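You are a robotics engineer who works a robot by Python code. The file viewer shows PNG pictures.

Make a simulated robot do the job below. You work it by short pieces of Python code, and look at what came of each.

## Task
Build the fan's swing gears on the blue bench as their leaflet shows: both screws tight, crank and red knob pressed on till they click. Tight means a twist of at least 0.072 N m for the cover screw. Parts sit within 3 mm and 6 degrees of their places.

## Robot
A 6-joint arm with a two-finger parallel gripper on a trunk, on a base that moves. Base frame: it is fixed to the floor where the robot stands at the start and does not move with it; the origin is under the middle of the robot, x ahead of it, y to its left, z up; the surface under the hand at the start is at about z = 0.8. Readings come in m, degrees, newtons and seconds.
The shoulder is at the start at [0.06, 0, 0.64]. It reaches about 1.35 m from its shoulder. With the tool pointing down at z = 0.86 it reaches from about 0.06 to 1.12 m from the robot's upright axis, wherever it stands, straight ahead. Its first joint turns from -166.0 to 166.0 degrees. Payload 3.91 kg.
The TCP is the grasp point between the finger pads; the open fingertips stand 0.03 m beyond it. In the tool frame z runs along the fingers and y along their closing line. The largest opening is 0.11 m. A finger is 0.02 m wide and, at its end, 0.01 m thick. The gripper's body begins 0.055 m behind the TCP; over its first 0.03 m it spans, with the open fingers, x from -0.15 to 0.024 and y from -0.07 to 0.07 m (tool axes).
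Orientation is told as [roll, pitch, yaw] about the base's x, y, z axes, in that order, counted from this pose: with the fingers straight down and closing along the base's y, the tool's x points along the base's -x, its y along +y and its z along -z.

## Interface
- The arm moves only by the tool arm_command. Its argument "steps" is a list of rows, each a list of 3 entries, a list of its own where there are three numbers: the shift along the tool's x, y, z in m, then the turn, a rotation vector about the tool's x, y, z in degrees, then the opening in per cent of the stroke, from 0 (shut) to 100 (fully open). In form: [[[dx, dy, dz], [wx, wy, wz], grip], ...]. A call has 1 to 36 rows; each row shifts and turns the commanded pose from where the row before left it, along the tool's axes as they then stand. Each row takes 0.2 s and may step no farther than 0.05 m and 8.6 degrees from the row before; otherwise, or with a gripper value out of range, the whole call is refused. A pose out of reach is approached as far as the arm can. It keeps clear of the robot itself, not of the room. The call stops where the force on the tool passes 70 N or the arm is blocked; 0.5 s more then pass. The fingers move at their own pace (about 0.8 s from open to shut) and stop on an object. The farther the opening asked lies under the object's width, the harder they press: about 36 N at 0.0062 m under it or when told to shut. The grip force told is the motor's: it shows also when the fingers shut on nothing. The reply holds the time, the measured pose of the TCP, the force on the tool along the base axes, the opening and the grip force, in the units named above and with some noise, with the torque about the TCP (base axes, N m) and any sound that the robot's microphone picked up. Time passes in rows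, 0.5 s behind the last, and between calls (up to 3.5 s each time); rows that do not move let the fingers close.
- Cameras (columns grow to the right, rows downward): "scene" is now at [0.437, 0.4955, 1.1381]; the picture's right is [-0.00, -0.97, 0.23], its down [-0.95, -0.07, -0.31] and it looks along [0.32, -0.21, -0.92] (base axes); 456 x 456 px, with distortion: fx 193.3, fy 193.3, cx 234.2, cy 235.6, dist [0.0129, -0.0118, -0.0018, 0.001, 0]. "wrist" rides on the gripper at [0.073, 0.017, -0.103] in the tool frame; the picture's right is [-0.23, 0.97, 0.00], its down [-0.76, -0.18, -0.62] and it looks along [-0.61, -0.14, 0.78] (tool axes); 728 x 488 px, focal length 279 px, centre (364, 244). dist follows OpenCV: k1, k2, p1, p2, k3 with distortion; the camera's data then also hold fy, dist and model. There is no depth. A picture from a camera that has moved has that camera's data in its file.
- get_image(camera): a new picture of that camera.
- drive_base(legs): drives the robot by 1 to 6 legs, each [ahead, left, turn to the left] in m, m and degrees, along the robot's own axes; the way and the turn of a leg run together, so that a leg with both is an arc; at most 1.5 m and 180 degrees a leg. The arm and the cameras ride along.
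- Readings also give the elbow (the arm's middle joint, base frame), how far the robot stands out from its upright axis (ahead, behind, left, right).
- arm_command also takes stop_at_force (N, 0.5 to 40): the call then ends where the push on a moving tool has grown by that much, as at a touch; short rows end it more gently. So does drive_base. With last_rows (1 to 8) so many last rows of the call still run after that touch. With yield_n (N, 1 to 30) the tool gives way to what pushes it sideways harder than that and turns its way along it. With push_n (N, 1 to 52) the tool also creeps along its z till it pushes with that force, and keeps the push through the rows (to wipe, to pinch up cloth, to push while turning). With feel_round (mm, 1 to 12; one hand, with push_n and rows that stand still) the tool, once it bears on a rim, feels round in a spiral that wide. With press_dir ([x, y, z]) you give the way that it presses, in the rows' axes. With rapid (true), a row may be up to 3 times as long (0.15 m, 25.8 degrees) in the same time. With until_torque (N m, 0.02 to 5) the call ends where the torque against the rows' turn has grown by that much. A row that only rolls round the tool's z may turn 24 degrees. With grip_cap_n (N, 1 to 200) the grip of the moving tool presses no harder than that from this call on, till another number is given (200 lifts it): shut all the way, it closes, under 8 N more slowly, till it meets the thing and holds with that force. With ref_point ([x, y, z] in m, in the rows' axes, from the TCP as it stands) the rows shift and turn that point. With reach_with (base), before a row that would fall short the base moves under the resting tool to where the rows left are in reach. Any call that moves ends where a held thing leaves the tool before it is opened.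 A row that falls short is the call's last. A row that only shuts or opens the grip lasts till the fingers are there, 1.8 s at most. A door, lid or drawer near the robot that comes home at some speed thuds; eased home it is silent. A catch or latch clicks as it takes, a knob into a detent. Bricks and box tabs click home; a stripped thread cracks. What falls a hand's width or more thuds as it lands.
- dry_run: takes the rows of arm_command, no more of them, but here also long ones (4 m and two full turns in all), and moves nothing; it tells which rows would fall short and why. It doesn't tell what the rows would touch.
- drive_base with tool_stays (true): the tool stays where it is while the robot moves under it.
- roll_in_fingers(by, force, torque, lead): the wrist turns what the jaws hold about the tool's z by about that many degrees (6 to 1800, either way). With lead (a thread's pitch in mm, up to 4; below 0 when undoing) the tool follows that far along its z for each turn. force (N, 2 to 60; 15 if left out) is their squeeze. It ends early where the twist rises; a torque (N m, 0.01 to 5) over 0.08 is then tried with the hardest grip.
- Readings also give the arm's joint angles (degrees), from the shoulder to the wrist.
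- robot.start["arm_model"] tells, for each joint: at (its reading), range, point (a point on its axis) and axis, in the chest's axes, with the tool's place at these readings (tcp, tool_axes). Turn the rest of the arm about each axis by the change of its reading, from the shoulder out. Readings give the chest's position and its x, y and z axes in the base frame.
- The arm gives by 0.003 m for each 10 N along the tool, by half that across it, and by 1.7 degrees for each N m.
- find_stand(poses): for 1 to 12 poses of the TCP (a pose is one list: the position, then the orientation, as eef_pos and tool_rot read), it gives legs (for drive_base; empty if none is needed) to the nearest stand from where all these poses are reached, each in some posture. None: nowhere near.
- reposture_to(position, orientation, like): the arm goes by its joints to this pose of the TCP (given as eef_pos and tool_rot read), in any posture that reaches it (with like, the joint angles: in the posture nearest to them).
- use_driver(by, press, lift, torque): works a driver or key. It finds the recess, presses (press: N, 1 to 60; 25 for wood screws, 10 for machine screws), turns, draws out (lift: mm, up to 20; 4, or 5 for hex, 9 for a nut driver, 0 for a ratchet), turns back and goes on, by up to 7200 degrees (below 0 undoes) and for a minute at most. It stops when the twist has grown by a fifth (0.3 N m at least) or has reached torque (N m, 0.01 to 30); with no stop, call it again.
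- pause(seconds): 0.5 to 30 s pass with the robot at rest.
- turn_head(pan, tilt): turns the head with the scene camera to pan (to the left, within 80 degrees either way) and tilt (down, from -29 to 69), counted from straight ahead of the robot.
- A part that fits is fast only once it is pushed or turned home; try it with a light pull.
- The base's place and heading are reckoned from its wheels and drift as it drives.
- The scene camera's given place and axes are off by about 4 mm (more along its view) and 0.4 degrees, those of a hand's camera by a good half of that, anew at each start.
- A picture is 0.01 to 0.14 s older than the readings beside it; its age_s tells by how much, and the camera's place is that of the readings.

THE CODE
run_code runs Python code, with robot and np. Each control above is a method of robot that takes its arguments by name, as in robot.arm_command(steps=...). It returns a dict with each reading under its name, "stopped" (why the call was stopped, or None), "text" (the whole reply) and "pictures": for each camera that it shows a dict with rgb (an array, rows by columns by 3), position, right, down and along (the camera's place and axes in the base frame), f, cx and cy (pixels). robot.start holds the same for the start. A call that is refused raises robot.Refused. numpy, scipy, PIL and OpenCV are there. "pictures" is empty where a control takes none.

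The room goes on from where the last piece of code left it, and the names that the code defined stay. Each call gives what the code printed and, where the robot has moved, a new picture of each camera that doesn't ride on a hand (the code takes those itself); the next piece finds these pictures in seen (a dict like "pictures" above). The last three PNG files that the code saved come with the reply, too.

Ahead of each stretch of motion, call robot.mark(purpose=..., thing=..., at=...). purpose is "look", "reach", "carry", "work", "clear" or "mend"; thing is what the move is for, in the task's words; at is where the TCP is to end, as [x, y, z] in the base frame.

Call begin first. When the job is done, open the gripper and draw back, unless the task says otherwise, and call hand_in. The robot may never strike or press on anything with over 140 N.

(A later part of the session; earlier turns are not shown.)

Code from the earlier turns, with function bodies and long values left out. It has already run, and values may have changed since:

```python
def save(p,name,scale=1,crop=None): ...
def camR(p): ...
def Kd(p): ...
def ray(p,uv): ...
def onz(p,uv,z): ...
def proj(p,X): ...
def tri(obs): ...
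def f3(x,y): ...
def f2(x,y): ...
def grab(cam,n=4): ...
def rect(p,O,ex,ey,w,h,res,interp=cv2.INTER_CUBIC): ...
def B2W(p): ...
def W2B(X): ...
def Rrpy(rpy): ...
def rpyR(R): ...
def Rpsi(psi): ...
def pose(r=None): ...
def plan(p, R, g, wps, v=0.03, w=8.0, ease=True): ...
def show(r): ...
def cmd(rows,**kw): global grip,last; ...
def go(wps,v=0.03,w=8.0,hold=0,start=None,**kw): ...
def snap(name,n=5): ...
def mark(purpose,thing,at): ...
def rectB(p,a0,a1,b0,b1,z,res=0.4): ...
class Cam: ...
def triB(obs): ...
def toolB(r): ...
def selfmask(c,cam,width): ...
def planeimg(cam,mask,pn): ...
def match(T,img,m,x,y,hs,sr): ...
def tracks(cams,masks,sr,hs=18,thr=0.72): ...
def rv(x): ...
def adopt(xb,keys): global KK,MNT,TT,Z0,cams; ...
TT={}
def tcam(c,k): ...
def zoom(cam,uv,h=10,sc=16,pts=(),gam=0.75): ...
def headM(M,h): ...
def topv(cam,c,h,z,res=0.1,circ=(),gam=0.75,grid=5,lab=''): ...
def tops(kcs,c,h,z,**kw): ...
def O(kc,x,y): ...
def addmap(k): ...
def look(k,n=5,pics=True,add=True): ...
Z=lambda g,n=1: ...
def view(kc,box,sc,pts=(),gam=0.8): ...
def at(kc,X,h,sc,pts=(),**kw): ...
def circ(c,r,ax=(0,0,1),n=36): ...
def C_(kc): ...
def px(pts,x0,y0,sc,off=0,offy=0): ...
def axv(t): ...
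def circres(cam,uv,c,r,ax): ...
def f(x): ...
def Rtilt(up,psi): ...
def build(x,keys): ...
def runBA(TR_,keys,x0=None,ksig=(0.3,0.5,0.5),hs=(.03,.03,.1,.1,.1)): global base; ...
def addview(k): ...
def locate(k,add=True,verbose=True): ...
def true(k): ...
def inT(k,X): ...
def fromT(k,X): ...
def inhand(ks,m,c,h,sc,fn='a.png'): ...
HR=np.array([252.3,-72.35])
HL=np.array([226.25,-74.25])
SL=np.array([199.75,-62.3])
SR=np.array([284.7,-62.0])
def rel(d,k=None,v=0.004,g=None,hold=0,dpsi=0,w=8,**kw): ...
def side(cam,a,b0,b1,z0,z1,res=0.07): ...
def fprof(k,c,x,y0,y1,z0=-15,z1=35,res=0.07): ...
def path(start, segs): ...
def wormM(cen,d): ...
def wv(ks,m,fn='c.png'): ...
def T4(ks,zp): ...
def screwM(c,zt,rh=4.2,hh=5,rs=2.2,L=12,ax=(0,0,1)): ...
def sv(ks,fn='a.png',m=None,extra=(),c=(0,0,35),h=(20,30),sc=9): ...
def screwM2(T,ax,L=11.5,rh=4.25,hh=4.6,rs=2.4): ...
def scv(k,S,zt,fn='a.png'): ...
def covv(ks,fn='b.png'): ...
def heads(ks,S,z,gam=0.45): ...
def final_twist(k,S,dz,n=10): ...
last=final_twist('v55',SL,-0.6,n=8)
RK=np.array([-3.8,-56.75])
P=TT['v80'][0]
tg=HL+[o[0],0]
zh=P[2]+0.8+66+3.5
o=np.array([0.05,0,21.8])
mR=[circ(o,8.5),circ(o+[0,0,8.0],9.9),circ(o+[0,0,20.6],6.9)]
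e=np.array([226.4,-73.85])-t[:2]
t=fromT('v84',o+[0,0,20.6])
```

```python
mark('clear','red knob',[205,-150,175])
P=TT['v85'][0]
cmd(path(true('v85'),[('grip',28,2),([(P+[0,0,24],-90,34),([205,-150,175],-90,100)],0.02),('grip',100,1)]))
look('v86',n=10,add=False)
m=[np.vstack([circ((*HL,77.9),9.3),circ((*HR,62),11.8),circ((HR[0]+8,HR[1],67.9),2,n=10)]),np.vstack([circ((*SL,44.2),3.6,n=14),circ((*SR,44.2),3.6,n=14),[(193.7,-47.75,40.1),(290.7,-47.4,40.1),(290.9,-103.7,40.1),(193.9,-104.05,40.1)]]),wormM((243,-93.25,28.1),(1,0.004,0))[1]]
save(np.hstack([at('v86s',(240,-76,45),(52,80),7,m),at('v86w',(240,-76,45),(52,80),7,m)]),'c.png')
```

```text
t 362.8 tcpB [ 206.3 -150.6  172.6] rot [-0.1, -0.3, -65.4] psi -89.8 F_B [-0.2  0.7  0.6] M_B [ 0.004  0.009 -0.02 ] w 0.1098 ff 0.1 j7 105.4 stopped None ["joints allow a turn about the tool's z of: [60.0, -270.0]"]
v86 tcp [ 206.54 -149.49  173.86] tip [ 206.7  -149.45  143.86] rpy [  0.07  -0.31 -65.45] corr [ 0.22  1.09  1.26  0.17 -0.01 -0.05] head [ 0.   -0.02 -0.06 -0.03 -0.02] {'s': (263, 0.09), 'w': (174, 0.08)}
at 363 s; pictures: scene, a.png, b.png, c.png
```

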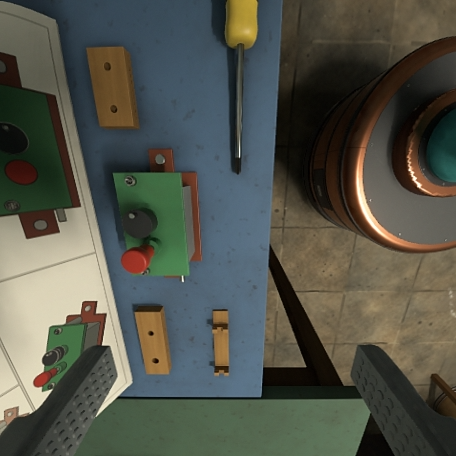

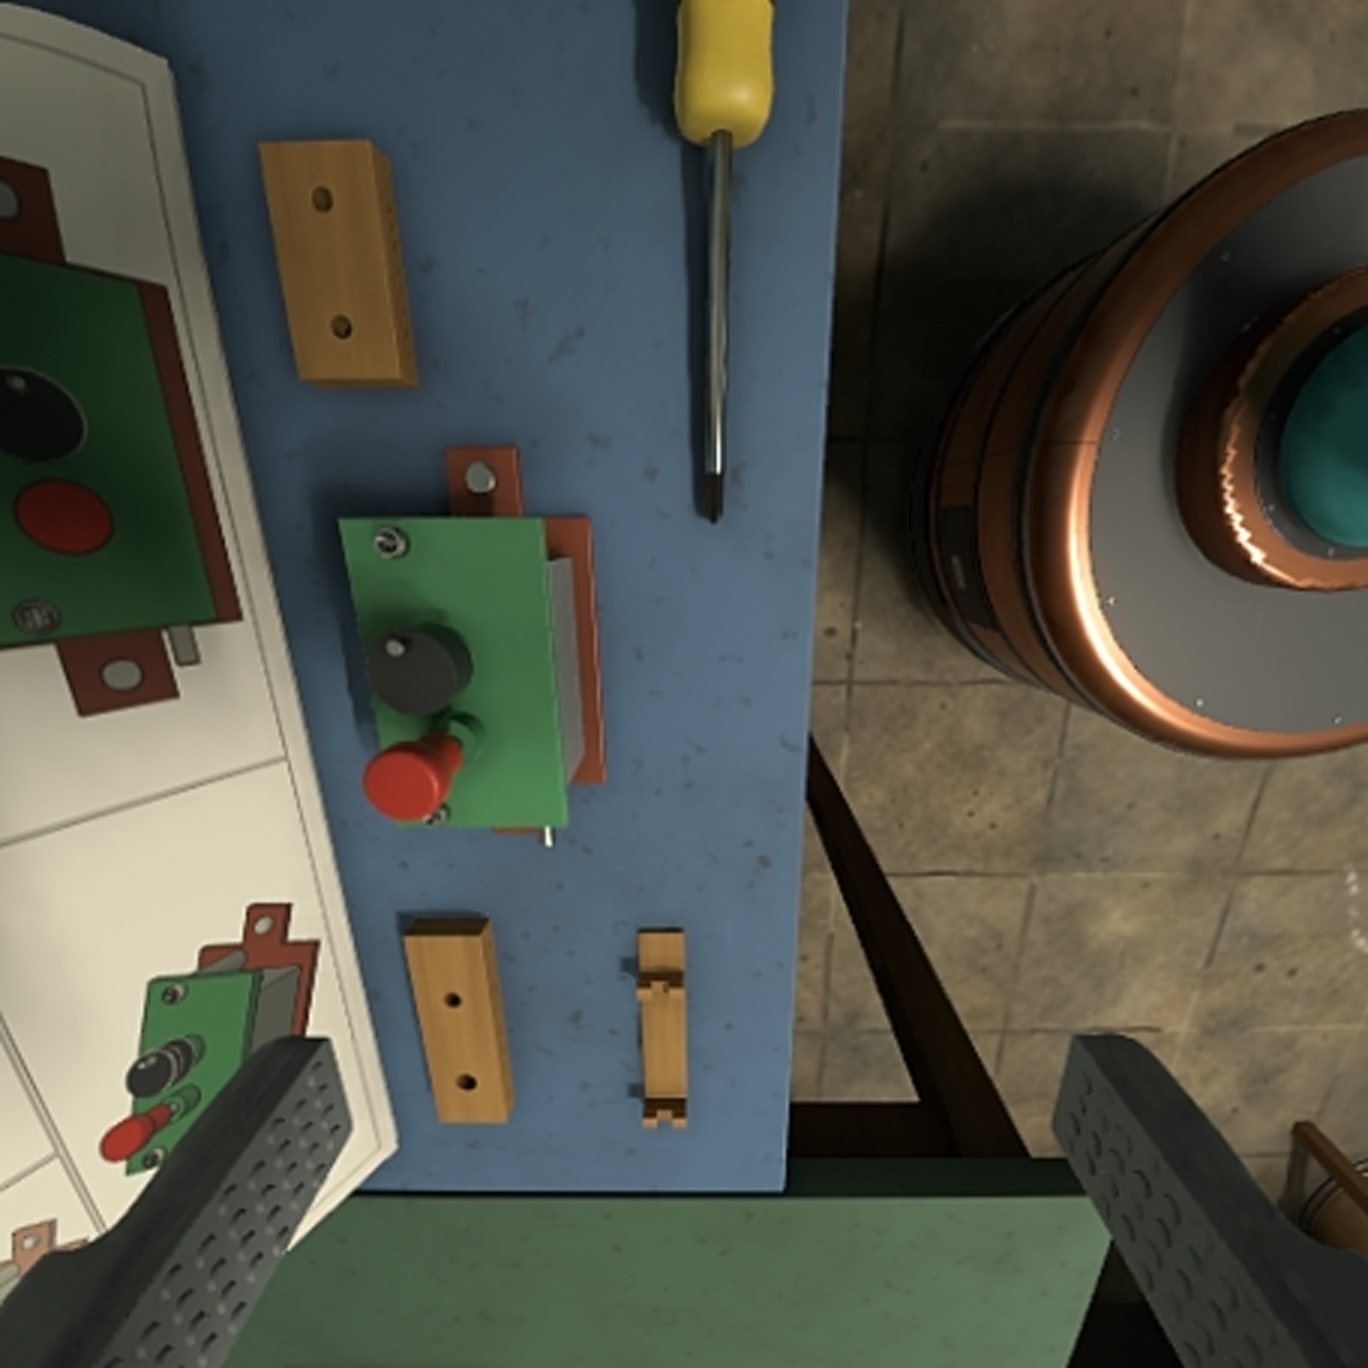

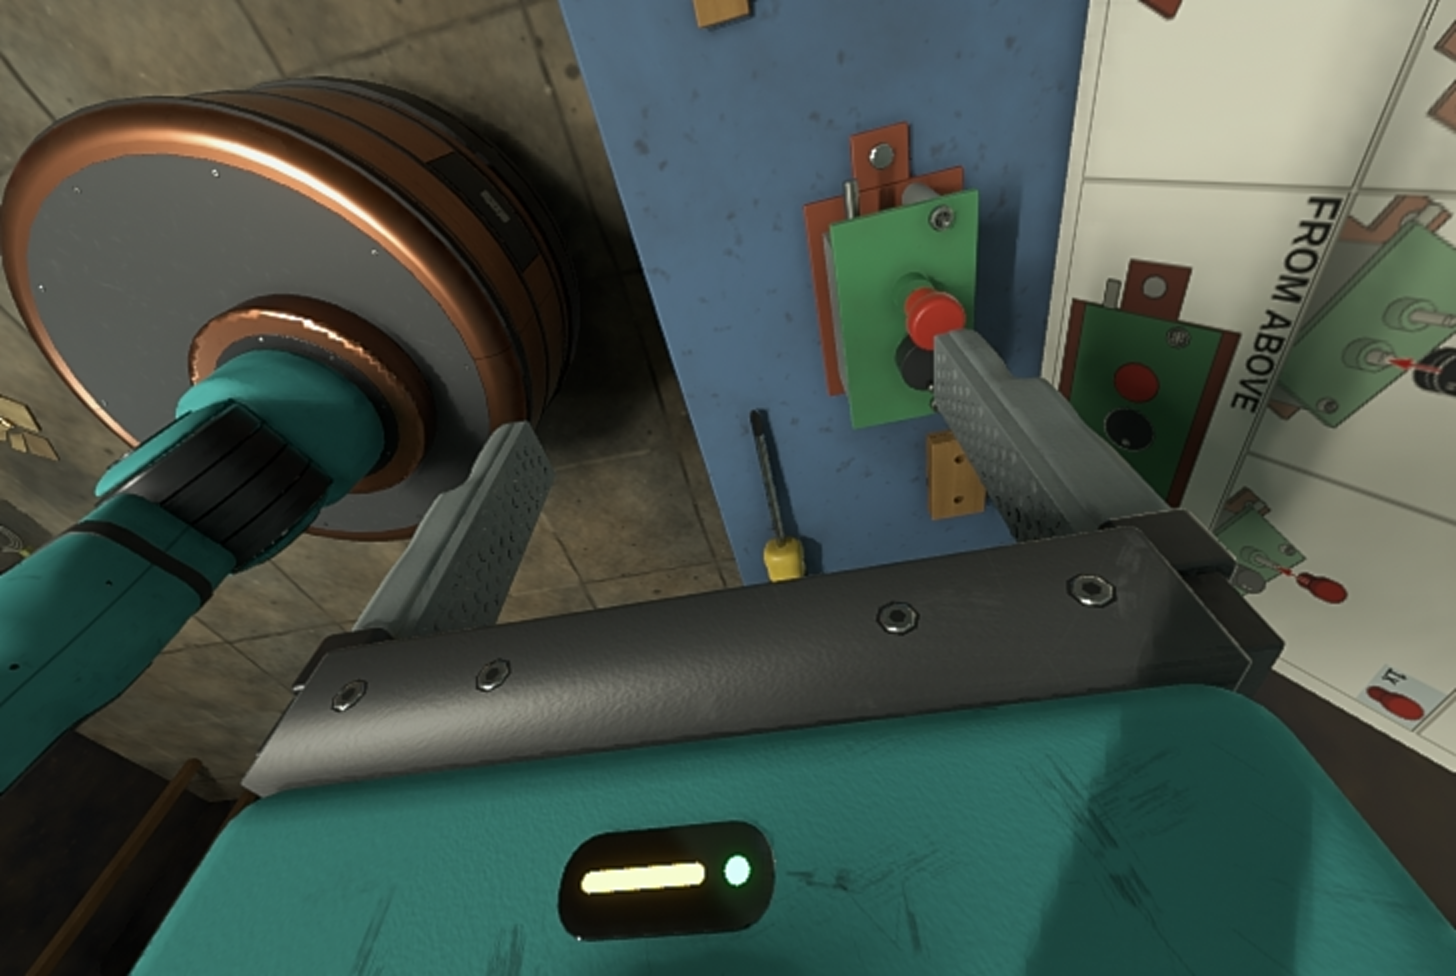

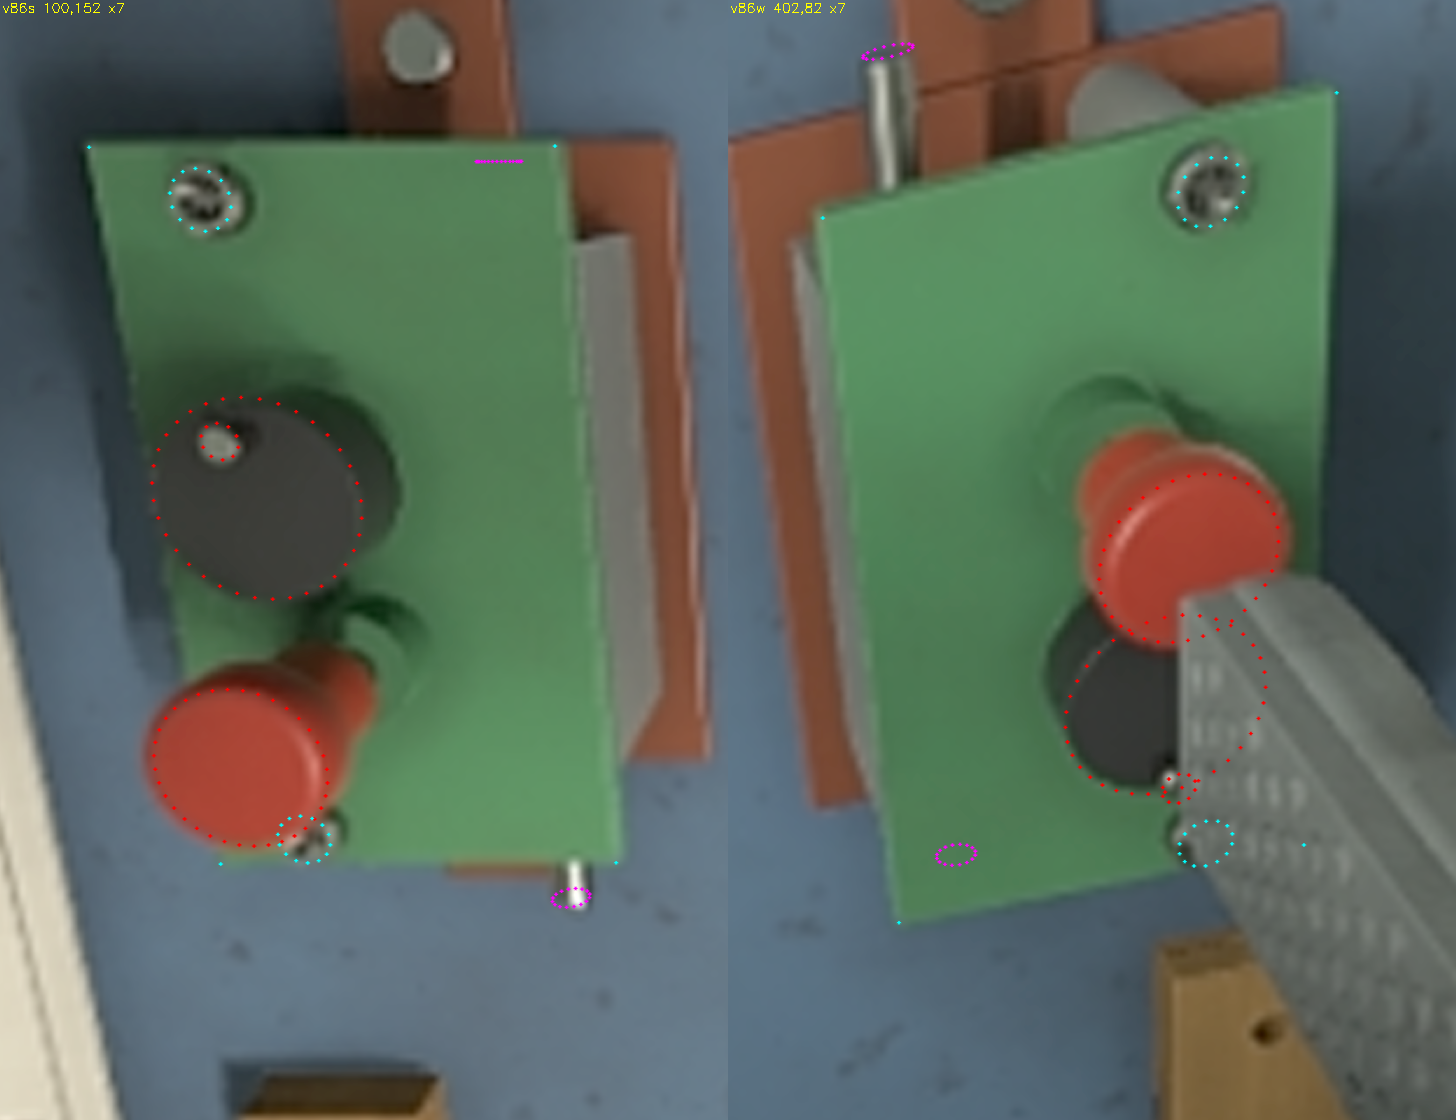

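Request:
hand_in()

```text
Handed in.
```

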